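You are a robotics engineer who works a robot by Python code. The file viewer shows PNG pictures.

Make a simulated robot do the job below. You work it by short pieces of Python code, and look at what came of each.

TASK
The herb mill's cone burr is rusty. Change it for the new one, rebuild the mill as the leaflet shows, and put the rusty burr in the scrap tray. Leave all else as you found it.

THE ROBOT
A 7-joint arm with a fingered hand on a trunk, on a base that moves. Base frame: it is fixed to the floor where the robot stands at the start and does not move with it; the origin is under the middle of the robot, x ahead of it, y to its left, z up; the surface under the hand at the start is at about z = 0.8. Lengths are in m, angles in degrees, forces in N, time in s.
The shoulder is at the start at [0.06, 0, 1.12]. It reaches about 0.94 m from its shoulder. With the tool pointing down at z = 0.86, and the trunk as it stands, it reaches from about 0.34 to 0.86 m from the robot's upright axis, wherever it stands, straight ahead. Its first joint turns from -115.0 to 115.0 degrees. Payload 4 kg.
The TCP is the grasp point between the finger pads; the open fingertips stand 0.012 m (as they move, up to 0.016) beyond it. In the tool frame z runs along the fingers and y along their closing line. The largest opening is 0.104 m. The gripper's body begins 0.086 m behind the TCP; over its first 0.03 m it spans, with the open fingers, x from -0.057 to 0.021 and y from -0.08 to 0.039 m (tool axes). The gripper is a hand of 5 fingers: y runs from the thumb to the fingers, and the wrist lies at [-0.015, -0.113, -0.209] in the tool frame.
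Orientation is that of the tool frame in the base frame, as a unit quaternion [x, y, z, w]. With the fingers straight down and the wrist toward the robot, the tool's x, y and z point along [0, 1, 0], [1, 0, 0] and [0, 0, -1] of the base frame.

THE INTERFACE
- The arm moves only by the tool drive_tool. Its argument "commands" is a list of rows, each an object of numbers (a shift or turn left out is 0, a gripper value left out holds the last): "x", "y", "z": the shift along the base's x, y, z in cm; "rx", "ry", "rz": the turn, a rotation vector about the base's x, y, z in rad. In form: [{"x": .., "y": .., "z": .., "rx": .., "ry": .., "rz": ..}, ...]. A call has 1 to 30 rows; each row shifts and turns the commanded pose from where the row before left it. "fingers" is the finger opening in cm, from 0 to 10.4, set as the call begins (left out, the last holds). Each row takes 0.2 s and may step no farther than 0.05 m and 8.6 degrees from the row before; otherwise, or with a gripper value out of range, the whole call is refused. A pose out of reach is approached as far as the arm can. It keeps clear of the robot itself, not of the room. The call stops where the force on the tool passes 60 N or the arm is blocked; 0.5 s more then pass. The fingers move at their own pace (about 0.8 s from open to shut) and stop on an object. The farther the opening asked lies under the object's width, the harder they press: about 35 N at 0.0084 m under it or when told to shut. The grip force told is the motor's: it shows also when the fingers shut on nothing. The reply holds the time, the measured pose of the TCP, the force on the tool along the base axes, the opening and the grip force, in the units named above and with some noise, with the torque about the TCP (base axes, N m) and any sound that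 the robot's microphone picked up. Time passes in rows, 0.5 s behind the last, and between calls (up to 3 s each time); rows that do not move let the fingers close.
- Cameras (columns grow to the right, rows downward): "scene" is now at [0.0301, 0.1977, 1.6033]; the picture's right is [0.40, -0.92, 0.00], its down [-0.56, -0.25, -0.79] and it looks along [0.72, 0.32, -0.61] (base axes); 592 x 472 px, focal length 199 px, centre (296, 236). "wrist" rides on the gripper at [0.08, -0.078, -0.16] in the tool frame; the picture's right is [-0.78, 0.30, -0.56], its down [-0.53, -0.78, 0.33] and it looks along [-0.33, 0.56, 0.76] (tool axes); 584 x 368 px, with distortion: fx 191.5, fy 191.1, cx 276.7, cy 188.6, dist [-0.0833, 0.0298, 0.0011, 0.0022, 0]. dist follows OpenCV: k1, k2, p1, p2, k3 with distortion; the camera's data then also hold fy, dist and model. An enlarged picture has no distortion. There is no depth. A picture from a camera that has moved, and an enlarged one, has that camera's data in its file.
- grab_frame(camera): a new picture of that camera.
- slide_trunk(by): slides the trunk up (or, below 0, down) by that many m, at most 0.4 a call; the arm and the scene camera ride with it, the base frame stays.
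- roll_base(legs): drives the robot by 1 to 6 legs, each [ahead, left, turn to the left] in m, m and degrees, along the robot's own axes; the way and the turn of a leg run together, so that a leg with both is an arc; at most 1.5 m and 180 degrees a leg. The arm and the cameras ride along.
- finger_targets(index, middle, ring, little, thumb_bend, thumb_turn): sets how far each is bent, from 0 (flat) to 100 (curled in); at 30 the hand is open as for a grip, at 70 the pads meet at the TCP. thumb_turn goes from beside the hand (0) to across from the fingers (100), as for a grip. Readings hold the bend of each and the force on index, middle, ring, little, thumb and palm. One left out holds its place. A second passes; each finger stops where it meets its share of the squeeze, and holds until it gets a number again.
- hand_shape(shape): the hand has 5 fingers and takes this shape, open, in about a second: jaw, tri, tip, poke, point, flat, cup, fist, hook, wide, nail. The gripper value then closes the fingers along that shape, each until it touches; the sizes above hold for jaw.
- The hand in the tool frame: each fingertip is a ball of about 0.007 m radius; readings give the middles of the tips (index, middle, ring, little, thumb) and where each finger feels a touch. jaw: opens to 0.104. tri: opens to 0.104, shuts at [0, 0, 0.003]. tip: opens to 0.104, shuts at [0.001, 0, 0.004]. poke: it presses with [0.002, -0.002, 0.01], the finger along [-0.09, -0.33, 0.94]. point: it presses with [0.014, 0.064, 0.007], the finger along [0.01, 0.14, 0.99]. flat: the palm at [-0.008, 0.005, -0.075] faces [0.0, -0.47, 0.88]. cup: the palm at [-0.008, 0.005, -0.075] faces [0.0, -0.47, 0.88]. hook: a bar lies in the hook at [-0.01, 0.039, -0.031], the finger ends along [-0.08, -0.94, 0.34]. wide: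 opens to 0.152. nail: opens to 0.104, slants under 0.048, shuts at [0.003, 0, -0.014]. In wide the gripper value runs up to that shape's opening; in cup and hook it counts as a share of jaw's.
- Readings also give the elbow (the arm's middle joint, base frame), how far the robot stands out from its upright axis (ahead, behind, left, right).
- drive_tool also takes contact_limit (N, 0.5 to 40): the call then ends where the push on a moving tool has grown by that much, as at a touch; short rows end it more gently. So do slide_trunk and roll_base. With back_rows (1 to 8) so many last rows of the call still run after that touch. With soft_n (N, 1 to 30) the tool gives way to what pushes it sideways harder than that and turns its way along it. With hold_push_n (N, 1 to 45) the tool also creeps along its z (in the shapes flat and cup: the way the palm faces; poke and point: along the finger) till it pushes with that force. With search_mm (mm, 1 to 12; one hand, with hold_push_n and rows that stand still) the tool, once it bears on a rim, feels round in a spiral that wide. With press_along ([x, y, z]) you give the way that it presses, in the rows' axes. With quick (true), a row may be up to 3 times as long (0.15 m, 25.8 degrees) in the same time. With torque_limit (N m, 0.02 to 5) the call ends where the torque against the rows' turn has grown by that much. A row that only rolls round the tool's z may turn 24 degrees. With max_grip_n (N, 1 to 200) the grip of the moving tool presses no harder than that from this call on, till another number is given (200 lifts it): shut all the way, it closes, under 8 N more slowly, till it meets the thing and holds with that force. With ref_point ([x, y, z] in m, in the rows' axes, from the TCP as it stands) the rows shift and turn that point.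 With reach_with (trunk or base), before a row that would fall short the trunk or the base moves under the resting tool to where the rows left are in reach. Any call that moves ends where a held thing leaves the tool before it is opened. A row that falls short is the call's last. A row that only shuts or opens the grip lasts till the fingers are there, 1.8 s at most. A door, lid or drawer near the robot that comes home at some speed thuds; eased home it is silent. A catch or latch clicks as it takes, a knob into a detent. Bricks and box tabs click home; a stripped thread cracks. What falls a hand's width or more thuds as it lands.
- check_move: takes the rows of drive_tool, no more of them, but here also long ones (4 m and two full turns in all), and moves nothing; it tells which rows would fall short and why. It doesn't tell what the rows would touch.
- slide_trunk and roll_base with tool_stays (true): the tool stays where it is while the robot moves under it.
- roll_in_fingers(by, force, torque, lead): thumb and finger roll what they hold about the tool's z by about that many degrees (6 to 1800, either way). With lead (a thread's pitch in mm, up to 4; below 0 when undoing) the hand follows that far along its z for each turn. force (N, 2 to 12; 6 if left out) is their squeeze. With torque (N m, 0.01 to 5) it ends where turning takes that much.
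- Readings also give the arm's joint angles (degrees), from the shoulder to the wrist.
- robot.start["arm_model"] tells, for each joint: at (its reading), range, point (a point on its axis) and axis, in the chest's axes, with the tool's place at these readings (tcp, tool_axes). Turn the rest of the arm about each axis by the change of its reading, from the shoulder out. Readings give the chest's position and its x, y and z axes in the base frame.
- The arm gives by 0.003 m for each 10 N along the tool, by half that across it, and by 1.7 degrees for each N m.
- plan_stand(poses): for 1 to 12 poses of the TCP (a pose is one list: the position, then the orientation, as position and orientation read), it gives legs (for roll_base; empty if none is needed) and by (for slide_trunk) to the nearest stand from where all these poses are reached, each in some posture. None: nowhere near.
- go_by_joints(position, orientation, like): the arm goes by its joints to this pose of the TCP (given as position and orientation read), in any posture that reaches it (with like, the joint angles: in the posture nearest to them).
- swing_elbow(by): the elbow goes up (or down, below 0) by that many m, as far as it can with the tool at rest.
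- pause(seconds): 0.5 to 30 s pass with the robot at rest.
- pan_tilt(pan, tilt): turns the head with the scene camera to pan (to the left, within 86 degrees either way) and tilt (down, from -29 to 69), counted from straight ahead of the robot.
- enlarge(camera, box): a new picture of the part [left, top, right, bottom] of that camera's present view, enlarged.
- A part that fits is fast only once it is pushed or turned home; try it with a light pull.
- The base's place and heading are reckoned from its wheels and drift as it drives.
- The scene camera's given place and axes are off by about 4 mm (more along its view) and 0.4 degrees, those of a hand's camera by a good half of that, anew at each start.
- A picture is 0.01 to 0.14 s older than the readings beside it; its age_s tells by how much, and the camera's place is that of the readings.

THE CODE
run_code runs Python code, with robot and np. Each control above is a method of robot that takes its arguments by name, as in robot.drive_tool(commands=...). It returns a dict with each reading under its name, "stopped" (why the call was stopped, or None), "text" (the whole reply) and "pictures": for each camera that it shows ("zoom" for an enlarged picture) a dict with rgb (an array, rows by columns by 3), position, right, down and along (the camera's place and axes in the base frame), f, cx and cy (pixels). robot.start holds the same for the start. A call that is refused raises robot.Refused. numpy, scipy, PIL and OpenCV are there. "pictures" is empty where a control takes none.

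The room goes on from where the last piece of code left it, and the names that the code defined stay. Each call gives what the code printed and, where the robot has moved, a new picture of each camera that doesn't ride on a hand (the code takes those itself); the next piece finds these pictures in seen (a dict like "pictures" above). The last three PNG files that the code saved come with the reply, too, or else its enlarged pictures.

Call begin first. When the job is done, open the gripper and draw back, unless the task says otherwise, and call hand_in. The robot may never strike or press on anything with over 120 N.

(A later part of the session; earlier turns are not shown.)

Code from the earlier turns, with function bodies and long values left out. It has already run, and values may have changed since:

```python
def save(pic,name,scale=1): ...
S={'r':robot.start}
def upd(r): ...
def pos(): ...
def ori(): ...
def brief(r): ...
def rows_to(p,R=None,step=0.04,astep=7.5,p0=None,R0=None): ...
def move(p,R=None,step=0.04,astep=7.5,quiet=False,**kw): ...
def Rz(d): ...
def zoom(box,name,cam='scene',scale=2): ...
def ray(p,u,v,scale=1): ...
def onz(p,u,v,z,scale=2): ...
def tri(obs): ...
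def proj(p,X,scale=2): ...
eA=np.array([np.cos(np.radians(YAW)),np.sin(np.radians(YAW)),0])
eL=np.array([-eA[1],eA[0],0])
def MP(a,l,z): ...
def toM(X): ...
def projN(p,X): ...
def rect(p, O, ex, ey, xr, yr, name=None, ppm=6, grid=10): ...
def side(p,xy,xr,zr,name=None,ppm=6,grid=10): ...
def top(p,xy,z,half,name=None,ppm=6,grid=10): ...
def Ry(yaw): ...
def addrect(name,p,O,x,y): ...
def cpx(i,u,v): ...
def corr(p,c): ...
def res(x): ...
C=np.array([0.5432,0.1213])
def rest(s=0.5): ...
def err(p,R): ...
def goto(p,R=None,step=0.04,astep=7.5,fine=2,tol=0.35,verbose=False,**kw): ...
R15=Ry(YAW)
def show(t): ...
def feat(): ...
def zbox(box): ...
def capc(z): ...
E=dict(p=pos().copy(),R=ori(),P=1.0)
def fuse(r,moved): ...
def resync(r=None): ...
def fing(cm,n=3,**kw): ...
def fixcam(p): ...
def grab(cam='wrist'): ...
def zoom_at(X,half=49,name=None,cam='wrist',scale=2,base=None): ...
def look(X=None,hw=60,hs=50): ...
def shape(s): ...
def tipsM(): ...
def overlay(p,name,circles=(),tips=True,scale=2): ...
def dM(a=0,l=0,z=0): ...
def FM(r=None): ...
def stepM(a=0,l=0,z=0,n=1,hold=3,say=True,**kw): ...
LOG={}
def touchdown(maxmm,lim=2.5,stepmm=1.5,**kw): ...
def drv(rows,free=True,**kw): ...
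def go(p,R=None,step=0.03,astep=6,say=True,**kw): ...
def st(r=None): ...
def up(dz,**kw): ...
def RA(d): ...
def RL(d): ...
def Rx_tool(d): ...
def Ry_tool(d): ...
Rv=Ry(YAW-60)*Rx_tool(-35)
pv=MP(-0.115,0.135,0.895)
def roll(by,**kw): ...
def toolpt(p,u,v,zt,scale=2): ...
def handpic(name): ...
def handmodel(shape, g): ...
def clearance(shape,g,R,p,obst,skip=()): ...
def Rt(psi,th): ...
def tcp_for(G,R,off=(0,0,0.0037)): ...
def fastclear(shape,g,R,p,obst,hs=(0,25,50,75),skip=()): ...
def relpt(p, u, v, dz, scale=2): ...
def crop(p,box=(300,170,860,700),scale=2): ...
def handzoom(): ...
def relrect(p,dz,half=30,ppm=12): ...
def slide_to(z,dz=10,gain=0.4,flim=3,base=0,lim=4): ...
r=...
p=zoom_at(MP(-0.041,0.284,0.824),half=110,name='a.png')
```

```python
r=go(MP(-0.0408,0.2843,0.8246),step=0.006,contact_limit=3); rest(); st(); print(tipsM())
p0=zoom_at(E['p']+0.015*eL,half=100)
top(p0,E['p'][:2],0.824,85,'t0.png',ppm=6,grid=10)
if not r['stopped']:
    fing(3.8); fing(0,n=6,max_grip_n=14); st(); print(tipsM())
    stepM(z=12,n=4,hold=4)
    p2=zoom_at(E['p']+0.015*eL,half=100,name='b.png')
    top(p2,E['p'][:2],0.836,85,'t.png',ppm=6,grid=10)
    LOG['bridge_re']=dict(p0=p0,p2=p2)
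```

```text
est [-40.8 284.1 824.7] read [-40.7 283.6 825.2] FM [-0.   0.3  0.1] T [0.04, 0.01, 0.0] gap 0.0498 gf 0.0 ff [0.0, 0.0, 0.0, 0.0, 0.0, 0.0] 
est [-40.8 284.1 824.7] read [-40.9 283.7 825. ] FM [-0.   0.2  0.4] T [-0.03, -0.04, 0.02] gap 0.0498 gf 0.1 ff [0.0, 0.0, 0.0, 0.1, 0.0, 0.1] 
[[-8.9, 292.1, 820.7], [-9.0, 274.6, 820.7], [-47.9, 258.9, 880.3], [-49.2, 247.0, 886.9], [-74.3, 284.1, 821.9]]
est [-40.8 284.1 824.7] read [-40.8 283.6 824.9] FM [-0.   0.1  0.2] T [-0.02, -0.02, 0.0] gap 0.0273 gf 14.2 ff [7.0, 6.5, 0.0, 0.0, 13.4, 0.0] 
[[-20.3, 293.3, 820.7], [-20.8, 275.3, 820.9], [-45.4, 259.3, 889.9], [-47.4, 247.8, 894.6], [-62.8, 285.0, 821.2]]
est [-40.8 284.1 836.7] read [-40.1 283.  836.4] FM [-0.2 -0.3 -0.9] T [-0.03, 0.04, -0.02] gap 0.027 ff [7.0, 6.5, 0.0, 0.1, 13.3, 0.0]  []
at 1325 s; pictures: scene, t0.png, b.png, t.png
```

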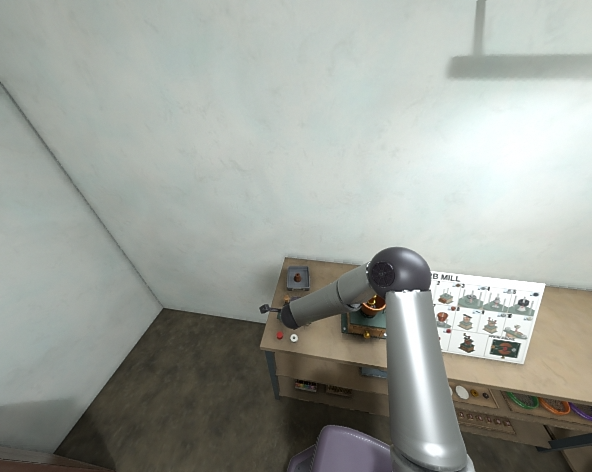

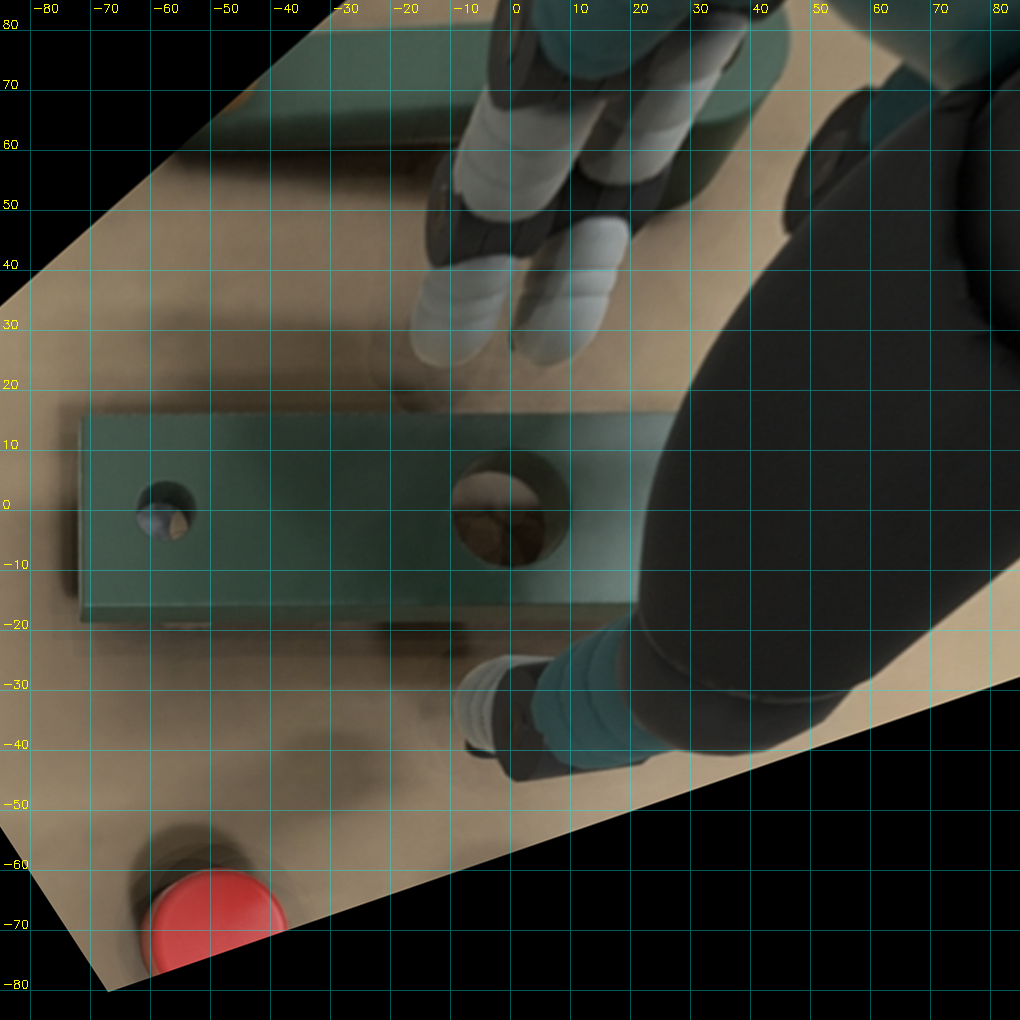

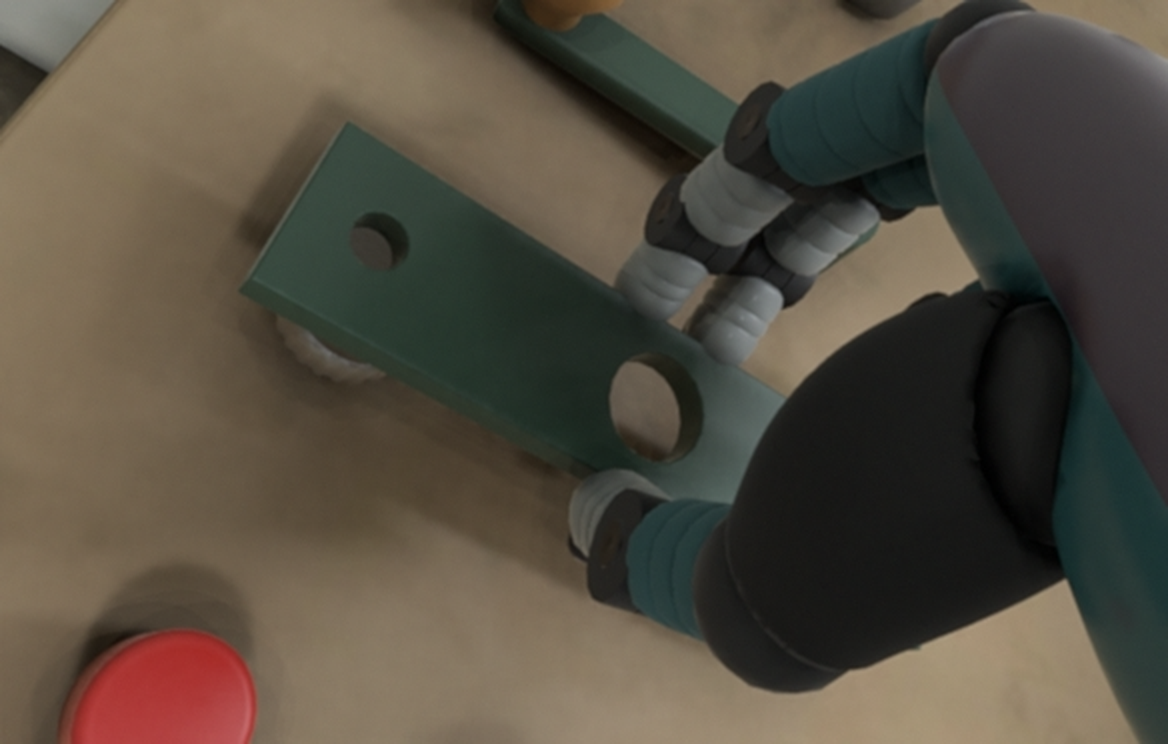

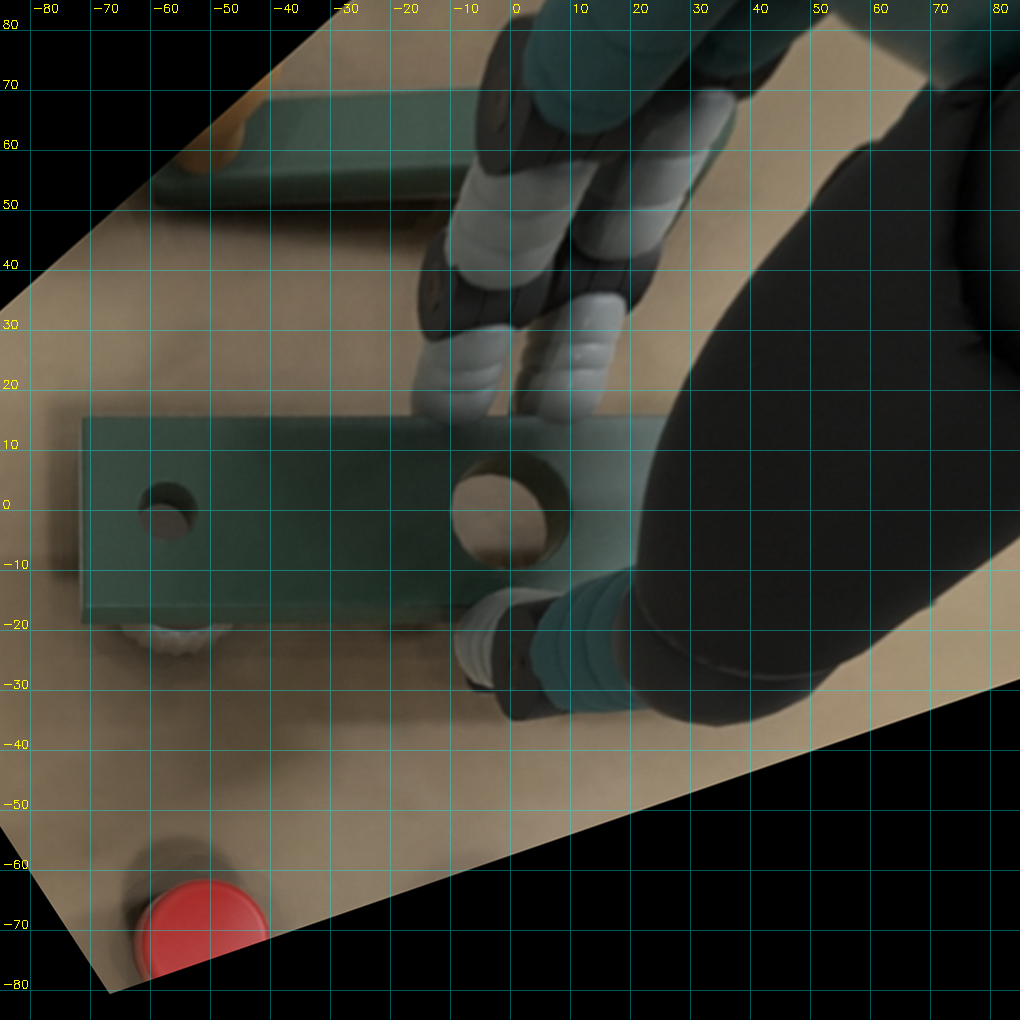

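```python
go(np.r_[E['p'][:2],1.075],step=0.02)
go(MP(0.0002,0.0002,1.075),step=0.015); rest(); st(); print(S['r']['elbow'])
r=go(MP(0.0002,0.0002,1.048),step=0.008,contact_limit=3); rest(); st()
p=zoom_at(E['p']+0.015*eL,half=100)
z=E['p'][2]-0.0007
overlay(p,'a.png',[(MP(0,0,1.035),0.004),(MP(0,0.057,0.990),0.003),(MP(0,0,z),0.010),(MP(0,0.057,z),0.005)],tips=False)
```

```text
est [ -40.3  284.8 1075.2] read [ -39.2  286.6 1075.6] FM [-0.  -0.1 -0.7] T [-0.01, -0.01, -0.01] gap 0.027 gf 14.5 ff [6.9, 6.5, 0.0, 0.1, 13.3, 0.0] 
est [   0.     0.  1075.7] read [  -0.3   -0.4 1077.3] FM [-0. -0. -1.] T [-0.01, 0.01, 0.0] gap 0.0265 gf 14.1 ff [6.4, 6.6, 0.0, 0.1, 13.2, 0.0] 
est [   0.     0.  1075.7] read [  -0.4   -0.3 1077.3] FM [-0.2  0.  -0.8] T [0.0, 0.03, -0.02] gap 0.0265 gf 13.8 ff [6.5, 6.7, 0.0, 0.1, 13.0, 0.1] 
[0.1583, -0.0923, 1.4416]
est [   0.4   -0.1 1048.4] read [   1.    -0.9 1049.5] FM [ 0.7  0.2 -0.9] T [-0.04, 0.0, -0.01] gap 0.0253 gf 13.6 ff [6.5, 7.0, 0.0, 0.0, 13.6, 0.1] 
est [   0.4   -0.1 1048.4] read [   0.9   -1.  1049.3] FM [ 0.2 -0.1 -0.9] T [0.01, -0.01, 0.04] gap 0.0253 gf 14.1 ff [6.5, 6.9, 0.0, 0.1, 13.6, 0.1]
at 1336 s; pictures: scene, a.png
```

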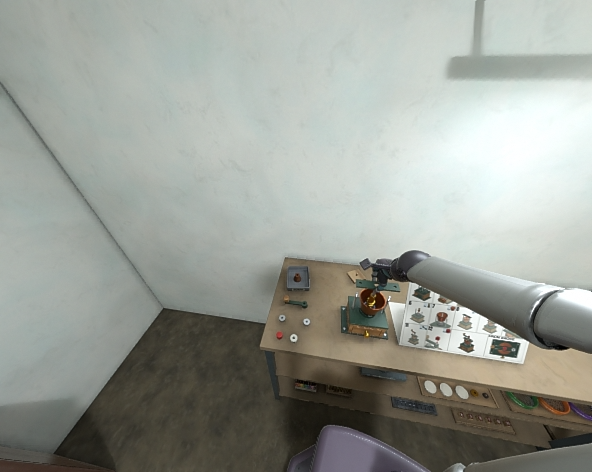

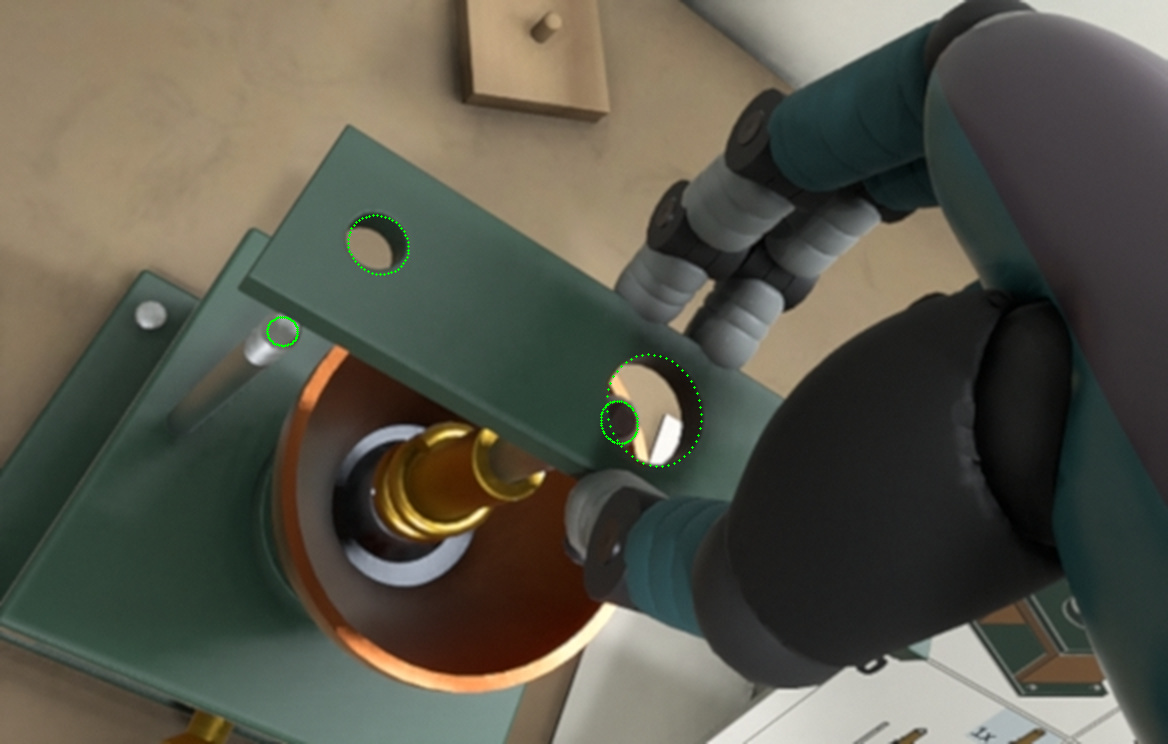

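```python
r=stepM(a=-0.2,l=0.3,z=-46,n=10,hold=4,contact_limit=3)
p=zoom_at(E['p']+0.025*eL,half=80)
z=E['p'][2]-0.0007
overlay(p,'a.png',[(MP(0,0,1.035),0.004),(MP(0,0.057,0.990),0.003),(MP(0,0,z),0.010),(MP(0,0.057,z),0.005),(MP(0,0,0.988),0.009)],tips=False)
s=zoom_at(MP(0,0,0.99),half=28,name='c.png',cam='scene')
```

```text
est [   0.2    0.2 1002.4] read [   0.5    1.  1001.3] FM [ 0.1 -0.1 -0.9] T [0.03, 0.01, -0.02] gap 0.0245 ff [6.9, 6.6, 0.1, 0.0, 13.4, 0.1]  []
at 1339 s; pictures: scene, a.png, c.png
```

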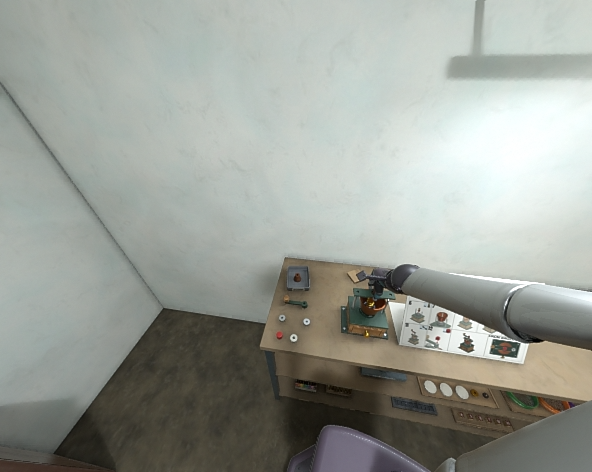

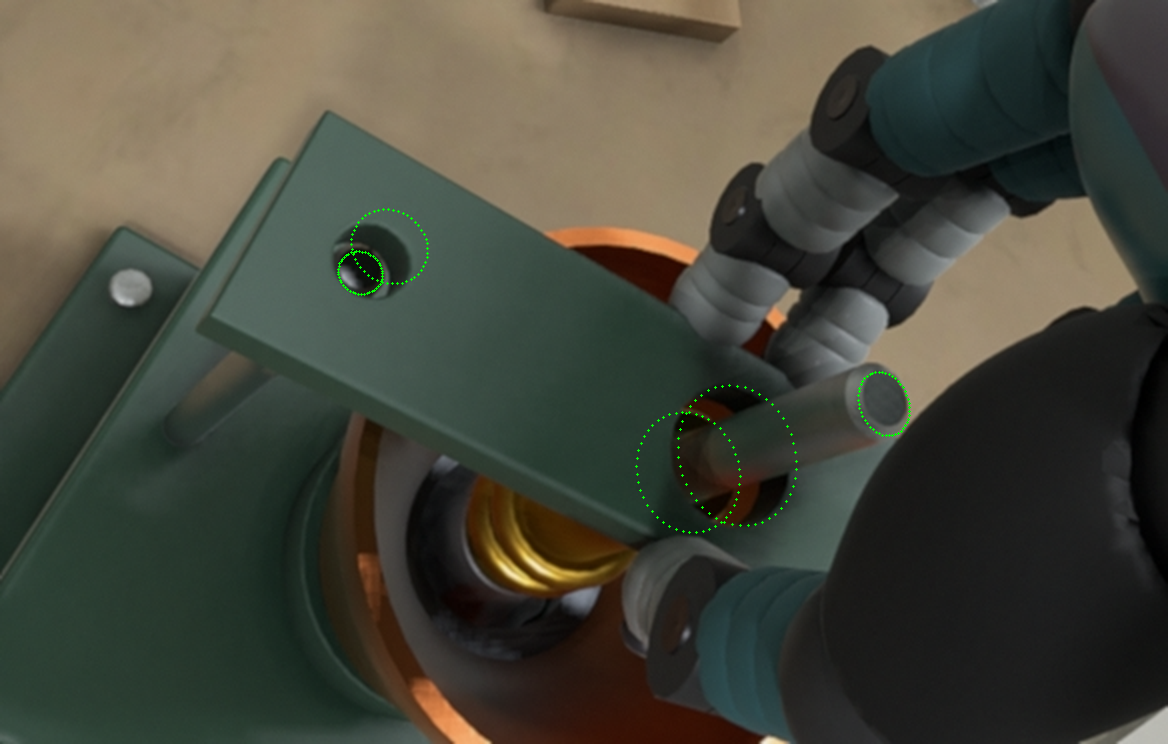

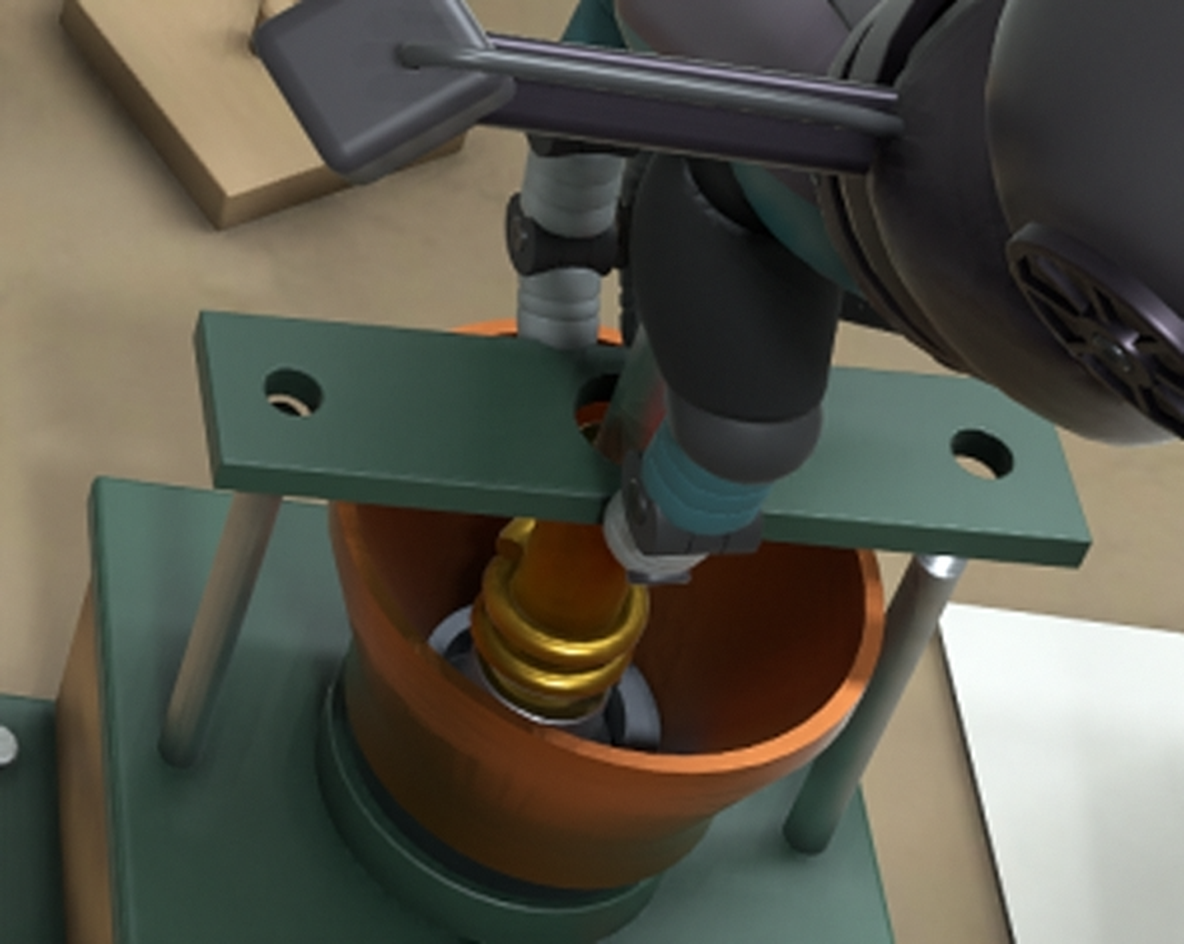

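```python
rest(); st(); print(tipsM()); print(S['r']['text'])
p=zoom_at(E['p']+0.025*eL,half=80)
top(p,MP(0,0.02,0)[:2],E['p'][2]-0.0007,60,'t.png',ppm=9,grid=5)
s=zoom_at(MP(0,0,0.99),half=28,cam='scene')
top(s,MP(0,0.0,0)[:2],E['p'][2]-0.0007,80,'t2.png',ppm=7,grid=10)
```

```text
est [   0.2    0.2 1002.4] read [   0.6    1.  1001.4] FM [ 0.1  0.1 -1. ] T [0.01, 0.01, -0.02] gap 0.0245 gf 14.2 ff [6.9, 6.7, 0.1, 0.0, 13.4, 0.1] 
[[19.3, 10.3, 998.4], [20.4, -7.4, 997.8], [-4.5, -24.6, 1067.5], [-6.1, -37.3, 1073.0], [-21.6, -0.9, 999.6]]
clock: 1339.8
position: [0.5435, 0.1224, 1.0014]
orientation: [0.61, 0.793, 0.002, -0.001]
force: [0.6, 0.2, -0.9]
mean force: [0.03, 0.12, -1.05]
torque: [0.01, 0.01, -0.02]
finger_gap: 0.0245
grasp_force: 14.2
shape: tri
bend: [60.0, 60.0, 100.0, 100.0, 59.0, 100.0]
finger forces: [6.9, 6.7, 0.1, 0.0, 13.4, 0.1]
fingertips: [[0.0101, 0.0191, 0.004], [-0.0076, 0.0202, 0.0046], [-0.0248, -0.0046, -0.0652], [-0.0375, -0.0062, -0.0707], [-0.0012, -0.0218, 0.0028]]
touch: [[0.0092, 0.0137, 0.0036], [-0.0078, 0.0151, 0.0041], -, -, [0.0001, -0.0175, 0.0028]]
joint angles: [28.6, 26.6, 47.6, 112.7, -59.1, 18.0, 46.8]
elbow: [0.1977, -0.0744, 1.4358]
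trunk travel left (down, up): [-0.7, 0.29]
robot x, y, heading: [0.0007, -0.0011, -0.0]
stands out: [0.604, 0.276, 0.283, 0.276]
chest position: [0.0076, 0.0073, 1.1191]
chest axes: [[1.0, 0.0, -0.0066], [0.0, 1.0, -0.0059], [0.0066, 0.0059, 1.0]]
head pan, tilt: [23.8, 37.4]
at 1340 s; pictures: scene, t.png, t2.png
```

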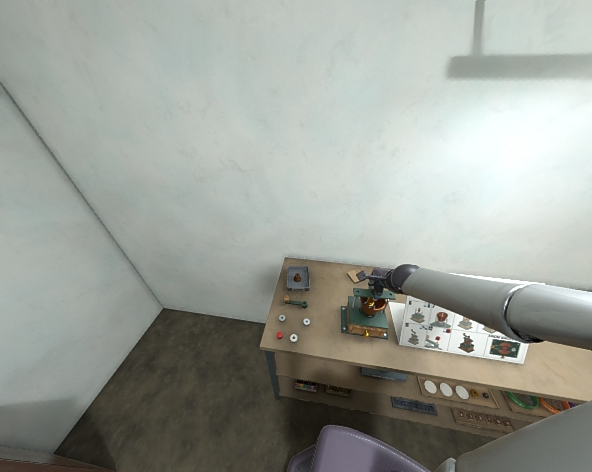

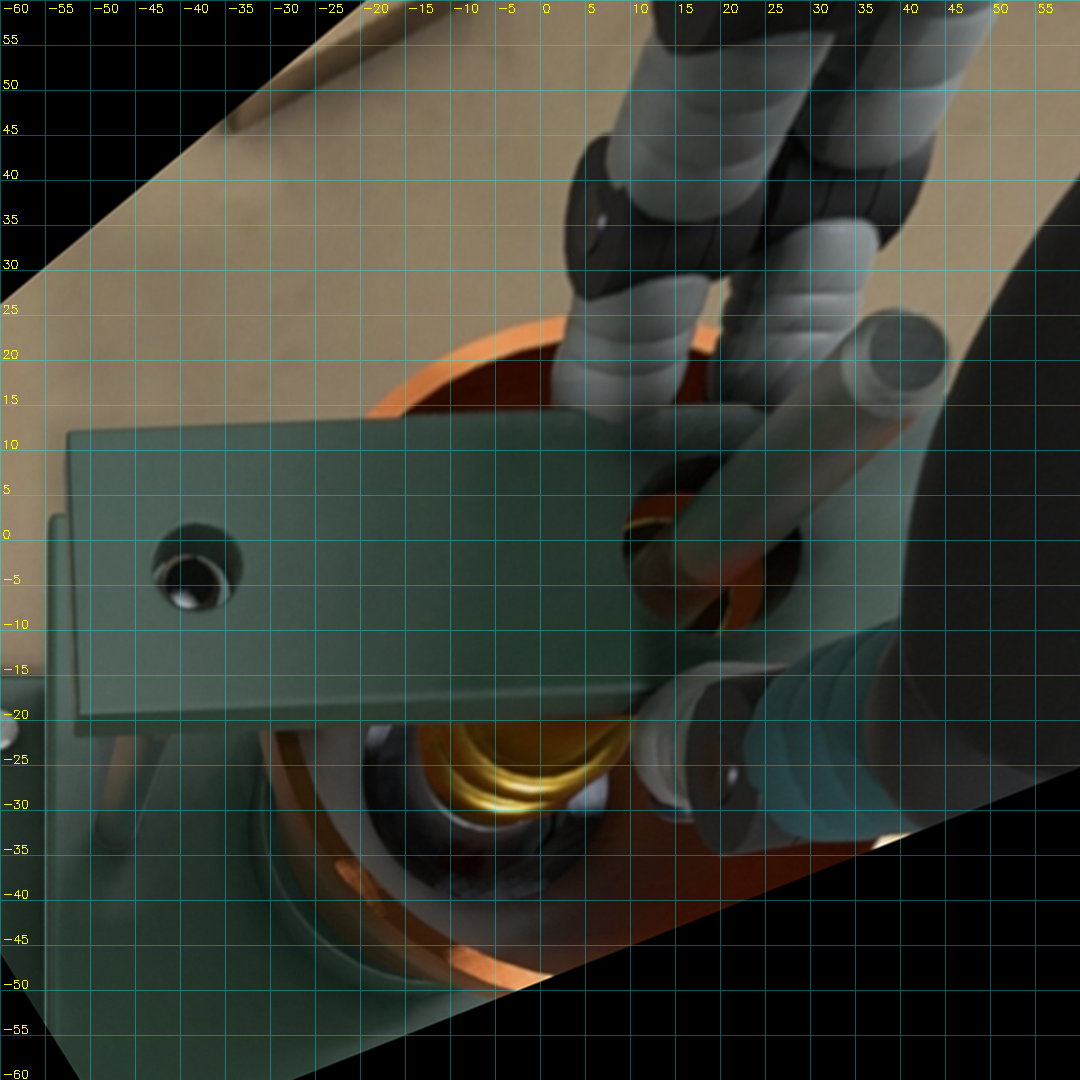

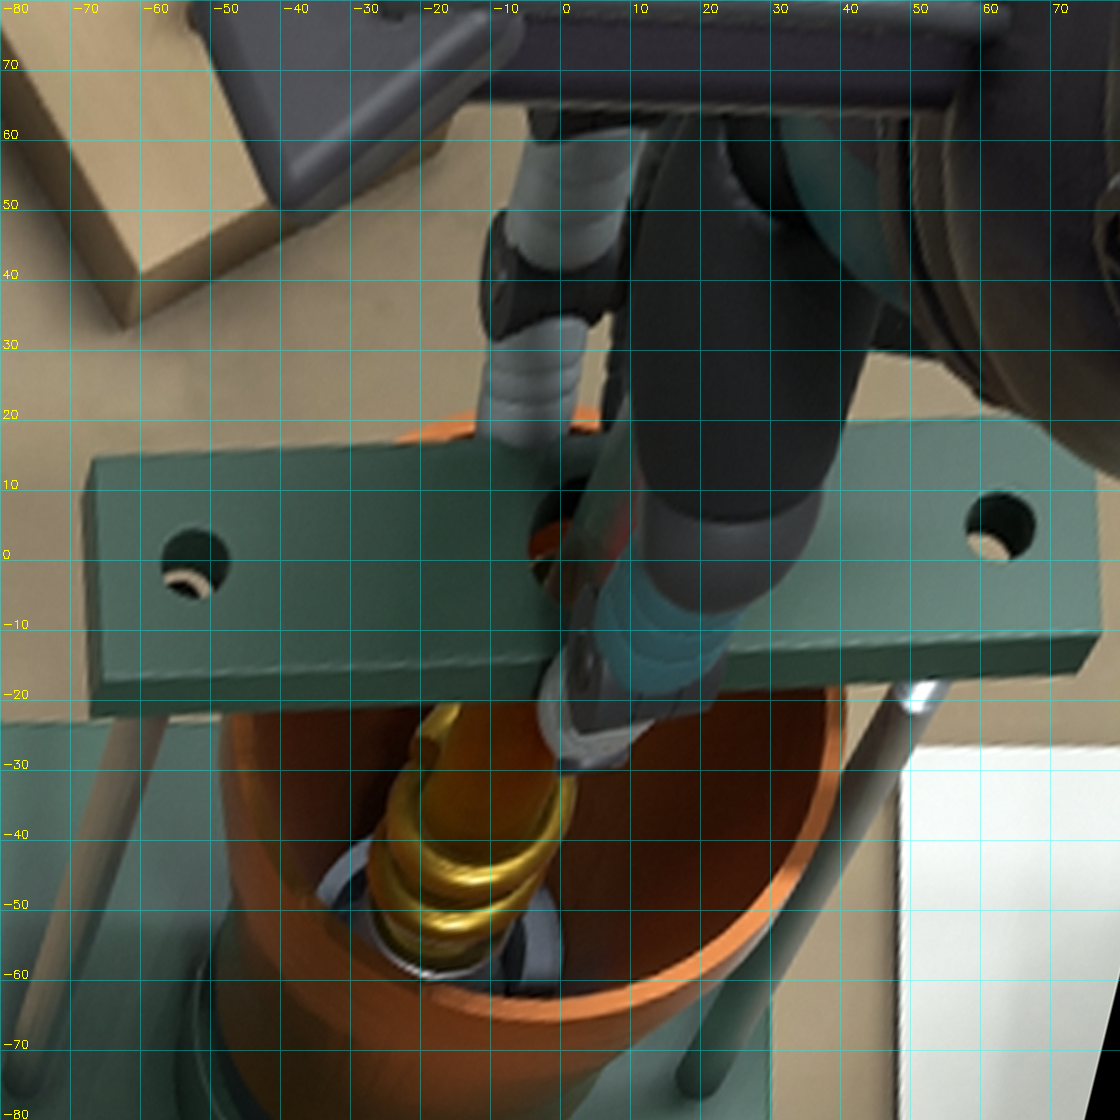

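```python
go(E['p']+0.0007*eA-0.0008*eL,Rz(-2.3)*E['R']); rest(); st()
p=zoom_at(E['p']+0.025*eL,half=80)
z=E['p'][2]-0.0007
overlay(p,'a.png',[(MP(0,0,1.035),0.004),(MP(0,0.057,0.990),0.003),(MP(0,0,z),0.010),(MP(0,0.057,z),0.005),(MP(0,0,0.988),0.009)],tips=False)
top(p,MP(0,0.02,0)[:2],z,60,'t.png',ppm=9,grid=5)
s=zoom_at(MP(0,0,0.99),half=28,cam='scene')
top(s,MP(0,0.0,0)[:2],z,80,'t2.png',ppm=7,grid=10)
```

```text
est [   0.9   -0.6 1002.4] read [   1.8   -0.8 1002.2] FM [ 0.1  0.2 -1.4] T [-0.01, 0.03, 0.03] gap 0.0254 gf 13.5 ff [6.7, 6.4, 0.1, 0.0, 13.0, 0.0] 
est [   0.9   -0.6 1002.4] read [   1.5   -0.8 1002.2] FM [-0.  -0.3 -1. ] T [0.0, -0.04, -0.01] gap 0.0255 gf 13.6 ff [6.7, 6.3, 0.0, 0.0, 13.0, 0.0]
at 1341 s; pictures: scene, a.png, t.png, t2.png
```

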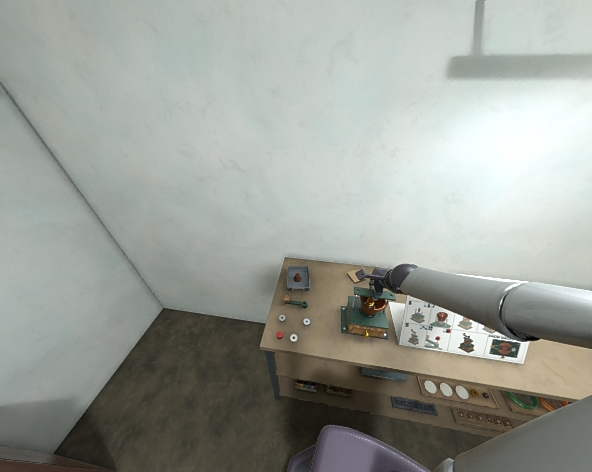

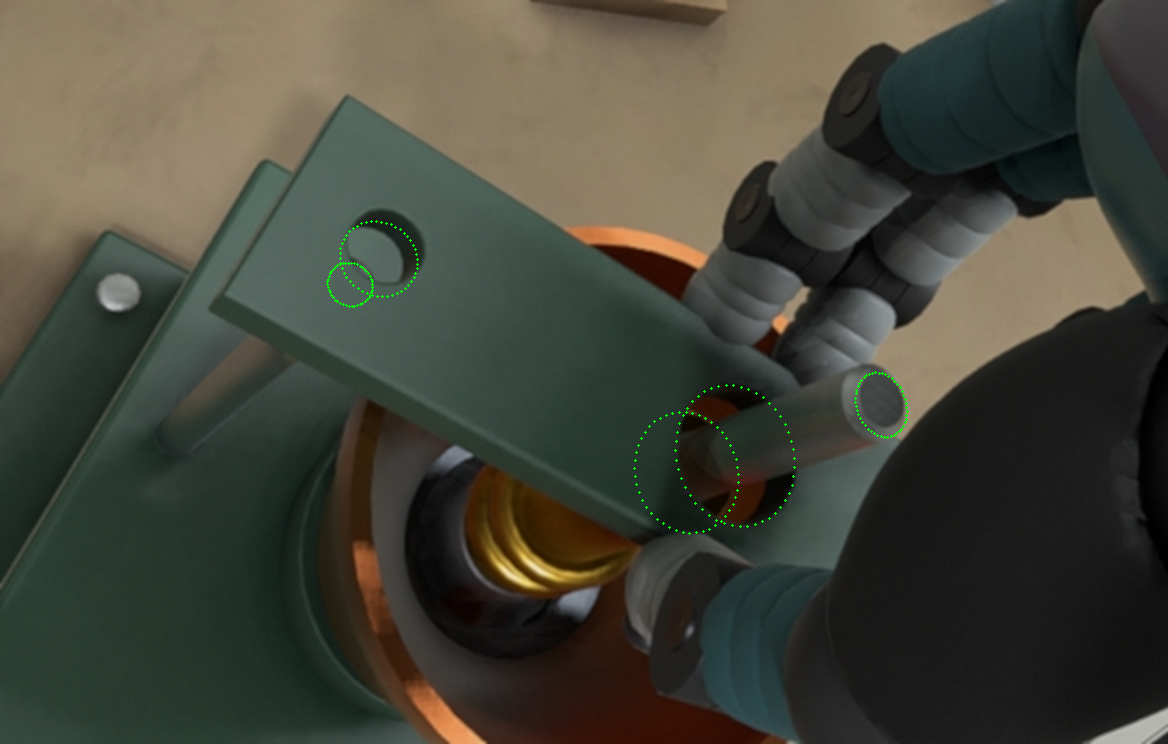

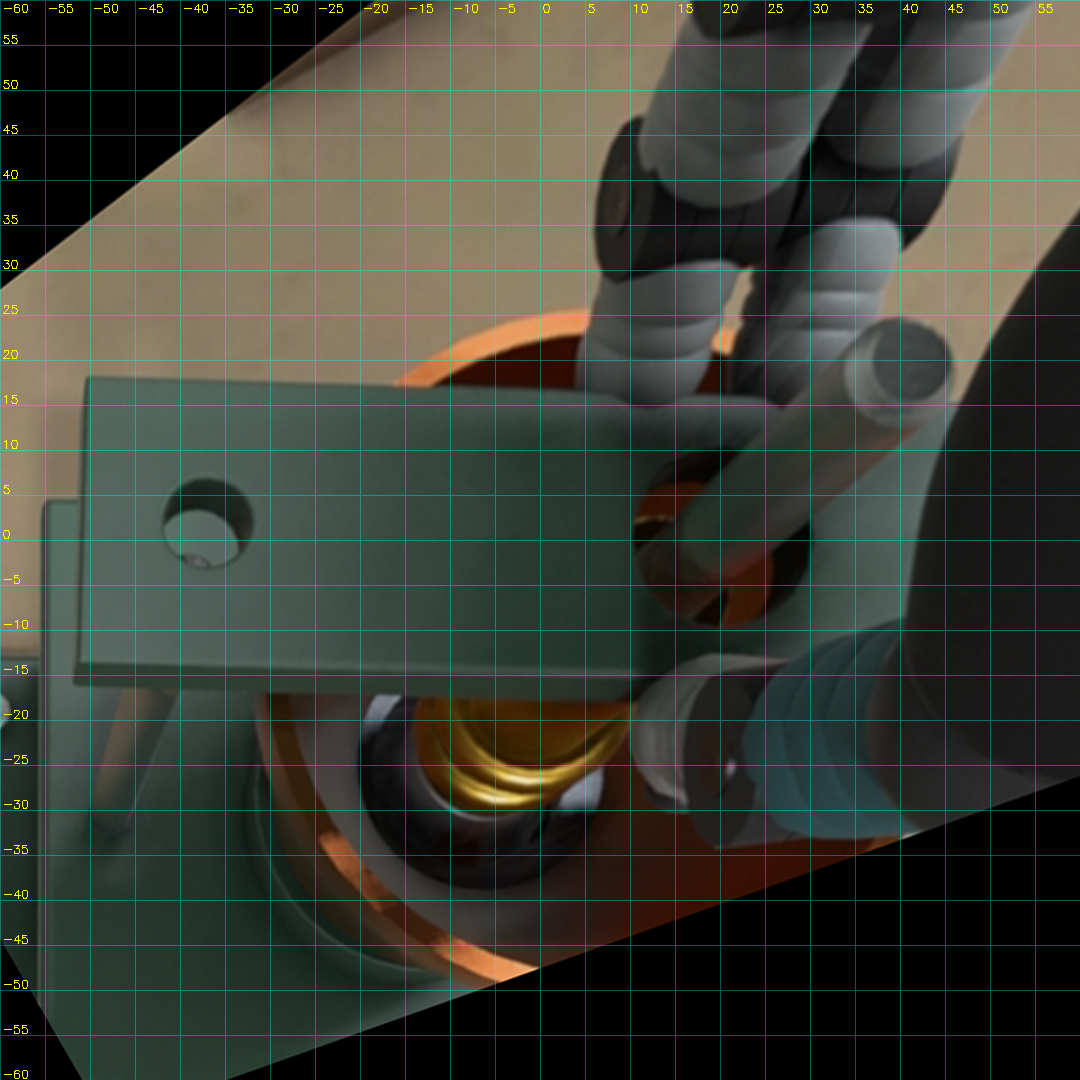

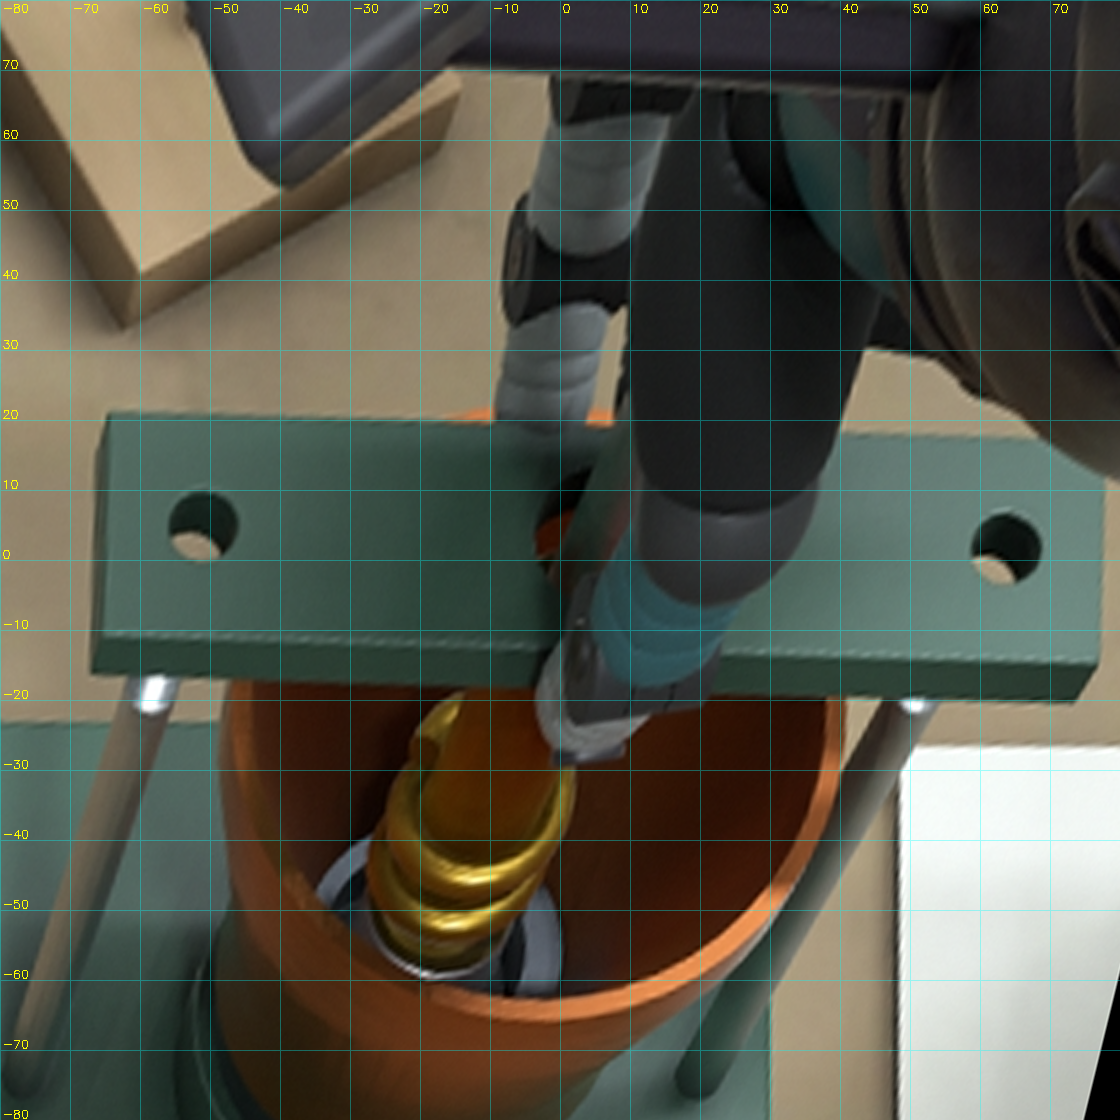

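```python
def bridge_meas(show=None):
    p=zoom_at(E['p']+0.025*eL,half=80); z=E['p'][2]-0.0007
    im=top(p,MP(0,0.02,0)[:2],z,60,None,ppm=9,grid=0).astype(float)
    g=im[...,1]-im[...,0]   # greenness
    xs=[];ys=[]
    for x in np.arange(-46,-18,2.0):
        c=int((x+60)*9); col=g[:,c-4:c+5].mean(1)
        r0,r1=int((60-24)*9),int((60-9)*9)
        seg=col[r0:r1]; d=np.convolve(np.diff(seg),np.ones(5),'same'); k=np.argmax(d)
        xs.append(x); ys.append(60-(r0+k+0.5)/9)
    k=np.polyfit(xs,ys,1)
    yaw=np.degrees(np.arctan(k[0])); aL=np.polyval(k,-37)-15.8; a0=np.polyval(k,20)-15.8
    if show: top(p,MP(0,0.02,0)[:2],z,60,show,ppm=9,grid=5)
    print('yaw %.2f aL %.2f a0 %.2f'%(yaw,aL,a0),'gap',S['r']['finger_gap'],'tips',S['r']['fingertips'][0][:2],S['r']['fingertips'][1][:2])
    return yaw,aL,a0
for i in range(4):
    yaw,aL,a0=bridge_meas()
    if abs(yaw)<0.5: break
    go(E['p'],Rz(-yaw*0.7)*E['R'],say=False)
for i in range(2):
    rest(); bridge_meas('t.png')
```

```text
yaw -1.89 aL 1.99 a0 0.11 gap 0.0255 tips [0.0089, 0.0183] [-0.0076, 0.0202]
yaw -0.80 aL 1.19 a0 0.39 gap 0.0255 tips [0.0089, 0.0183] [-0.0076, 0.0202]
yaw 0.34 aL -0.05 a0 0.28 gap 0.0255 tips [0.0089, 0.0183] [-0.0076, 0.0202]
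yaw 0.28 aL -0.08 a0 0.20 gap 0.0255 tips [0.0089, 0.0183] [-0.0076, 0.0202]
yaw 0.24 aL -0.02 a0 0.22 gap 0.0255 tips [0.0089, 0.0183] [-0.0076, 0.0202]
at 1344 s; pictures: scene, t.png
```

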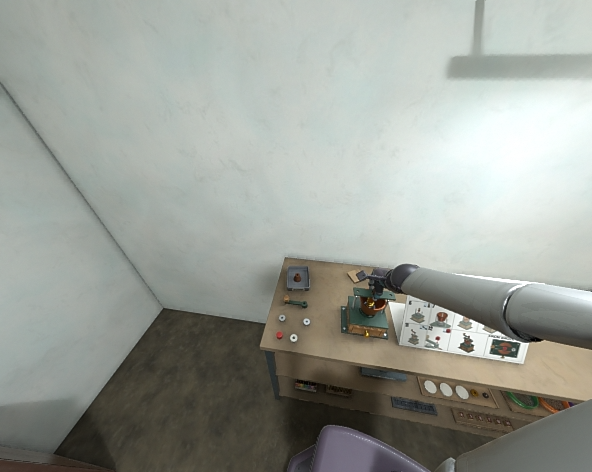

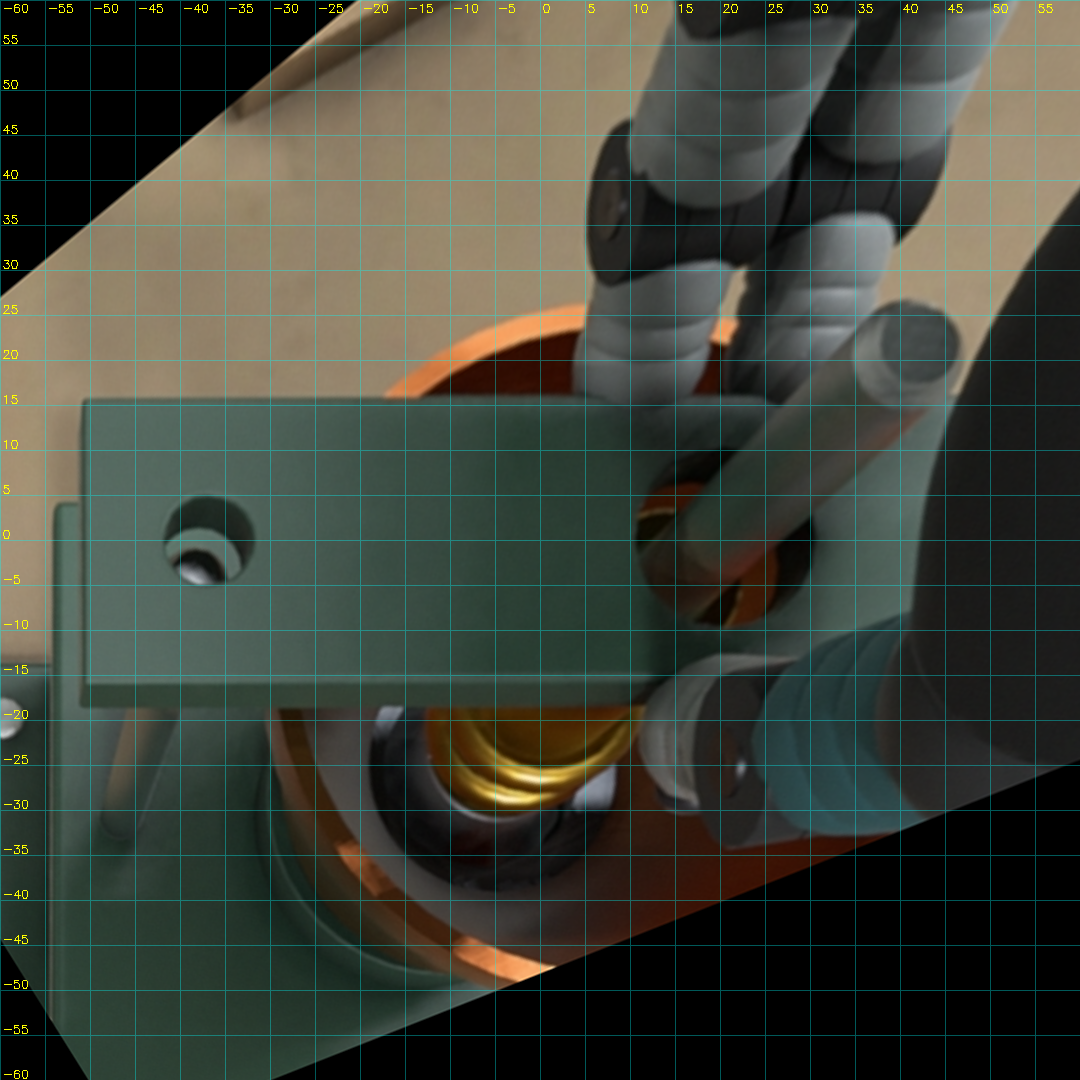

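```python
stepM(a=0.7,hold=3)
yaw,aL,a0=bridge_meas()
for i in range(22):
    f=FM(); c=np.clip(np.where(abs(f[:2])>0.7,f[:2]*0.3,0),-0.5,0.5)
    z=E['p'][2]
    r=stepM(a=c[0],l=c[1],z=-1.5 if z>0.980 else -1.0,hold=3)
    if FM()[2]>0.8: break
bridge_meas('t.png')
s=zoom_at(MP(0,0,0.99),half=28,cam='scene',name='c.png')
```

```text
est [   1.6   -0.6 1002.4] read [   1.4    0.9 1001.4] FM [-0.1 -0.3 -1. ] T [0.0, -0.01, 0.02] gap 0.0255 ff [6.6, 6.4, 0.0, 0.0, 13.0, 0.0]  []
yaw 0.24 aL 0.53 a0 0.78 gap 0.0255 tips [0.0089, 0.0183] [-0.0076, 0.0202]
est [   1.6   -0.6 1000.9] read [   0.7    0.3 1000.1] FM [ 0.3  0.3 -1.2] T [-0.02, 0.02, -0.02] gap 0.0255 ff [6.6, 6.4, 0.1, 0.0, 12.9, 0.0]  []
est [  1.6  -0.6 999.4] read [   1.    0. 1000.] FM [-0.1 -0.3 -0.9] T [-0.03, -0.01, 0.0] gap 0.0255 ff [6.7, 6.3, 0.0, 0.1, 13.0, 0.0]  []
est [  1.6  -0.6 997.9] read [  0.3  -0.5 997.9] FM [-0.1 -0.  -1.1] T [0.04, -0.02, 0.0] gap 0.0255 ff [6.5, 6.4, 0.0, 0.0, 13.1, 0.0]  []
est [  1.6  -0.6 996.4] read [  0.4   0.4 996.9] FM [-0.2  0.1 -0.9] T [0.0, 0.01, 0.0] gap 0.0255 ff [6.6, 6.4, 0.1, 0.1, 13.1, 0.1]  []
est [  1.6  -0.6 994.9] read [  3.   -0.7 994.9] FM [-0.3  0.4 -1. ] T [0.0, -0.01, 0.04] gap 0.0255 ff [6.8, 5.8, 0.0, 0.0, 12.8, 0.0]  []
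est [  1.6  -0.6 993.4] read [  0.4  -1.3 992.4] FM [-0.2 -0.1 -0.8] T [0.03, -0.01, -0.05] gap 0.0255 ff [6.7, 5.8, 0.0, 0.0, 12.7, 0.0]  []
est [  1.6  -0.6 991.9] read [  1.2  -0.6 992. ] FM [ 0.2  0.3 -0.8] T [0.01, -0.03, 0.0] gap 0.0255 ff [6.8, 5.9, 0.1, 0.0, 12.7, 0.0]  []
est [  1.6  -0.6 990.4] read [  1.7  -1.5 988.5] FM [ 0.2 -0.2 -1.2] T [0.0, 0.02, -0.01] gap 0.025 ff [5.9, 6.6, 0.1, 0.0, 12.7, 0.1]  []
est [  1.6  -0.6 988.9] read [  1.4  -0.4 988.3] FM [ 0.1  0.  -0.6] T [-0.02, 0.02, 0.0] gap 0.025 ff [5.8, 6.8, 0.1, 0.0, 12.8, 0.0]  []
est [  1.6  -0.6 987.4] read [  1.    0.2 987.1] FM [-0.4  0.  -0.8] T [-0.01, 0.01, -0.02] gap 0.025 ff [5.9, 6.9, 0.0, 0.0, 12.8, 0.0]  []
est [  1.6  -0.6 985.9] read [  1.3  -0.8 985.1] FM [-0.2  0.3 -1. ] T [0.0, -0.04, -0.02] gap 0.025 ff [5.8, 6.5, 0.0, 0.0, 13.1, 0.0]  []
est [  1.6  -0.6 984.4] read [  1.8  -0.4 983.3] FM [-0.7 -0.3 -1.1] T [-0.02, -0.01, 0.0] gap 0.0245 ff [5.8, 6.4, 0.0, 0.0, 13.2, 0.1]  []
est [  1.6  -0.6 982.9] read [  2.7  -0.2 982.2] FM [ 0.3  0.1 -0.8] T [0.0, 0.0, 0.01] gap 0.0245 ff [6.2, 6.7, 0.0, 0.0, 12.9, 0.0]  []
est [  1.6  -0.6 981.4] read [  2.2  -0.9 980.5] FM [ 0.1 -0.  -0.8] T [0.02, 0.02, -0.02] gap 0.0245 ff [6.1, 6.7, 0.0, 0.0, 12.9, 0.1]  []
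est [  1.6  -0.6 979.9] read [  2.6  -1.1 979.4] FM [-0.5 -0.2 -0.5] T [0.0, -0.01, -0.02] gap 0.0245 ff [5.8, 6.3, 0.0, 0.1, 13.2, 0.0]  []
est [  1.6  -0.6 978.9] read [  1.4   0.2 977.8] FM [-0.  -0.1 -0.7] T [0.01, -0.03, -0.03] gap 0.0245 ff [6.0, 6.8, 0.0, 0.1, 12.7, 0.0]  []
est [  1.6  -0.6 977.9] read [  1.7   0.2 977.6] FM [-1.   0.3  0.4] T [-0.01, -0.01, 0.0] gap 0.0245 ff [5.9, 6.4, 0.0, 0.1, 13.4, 0.0]  []
est [  1.3  -0.6 976.9] read [  1.6  -0.  977.5] FM [0.  0.5 1.2] T [0.03, -0.02, 0.02] gap 0.0245 ff [6.3, 6.7, 0.1, 0.0, 12.7, 0.0]  []
yaw -0.15 aL 1.88 a0 1.73 gap 0.0245 tips [0.0092, 0.0196] [-0.0076, 0.0202]
at 1362 s; pictures: scene, t.png, c.png
```

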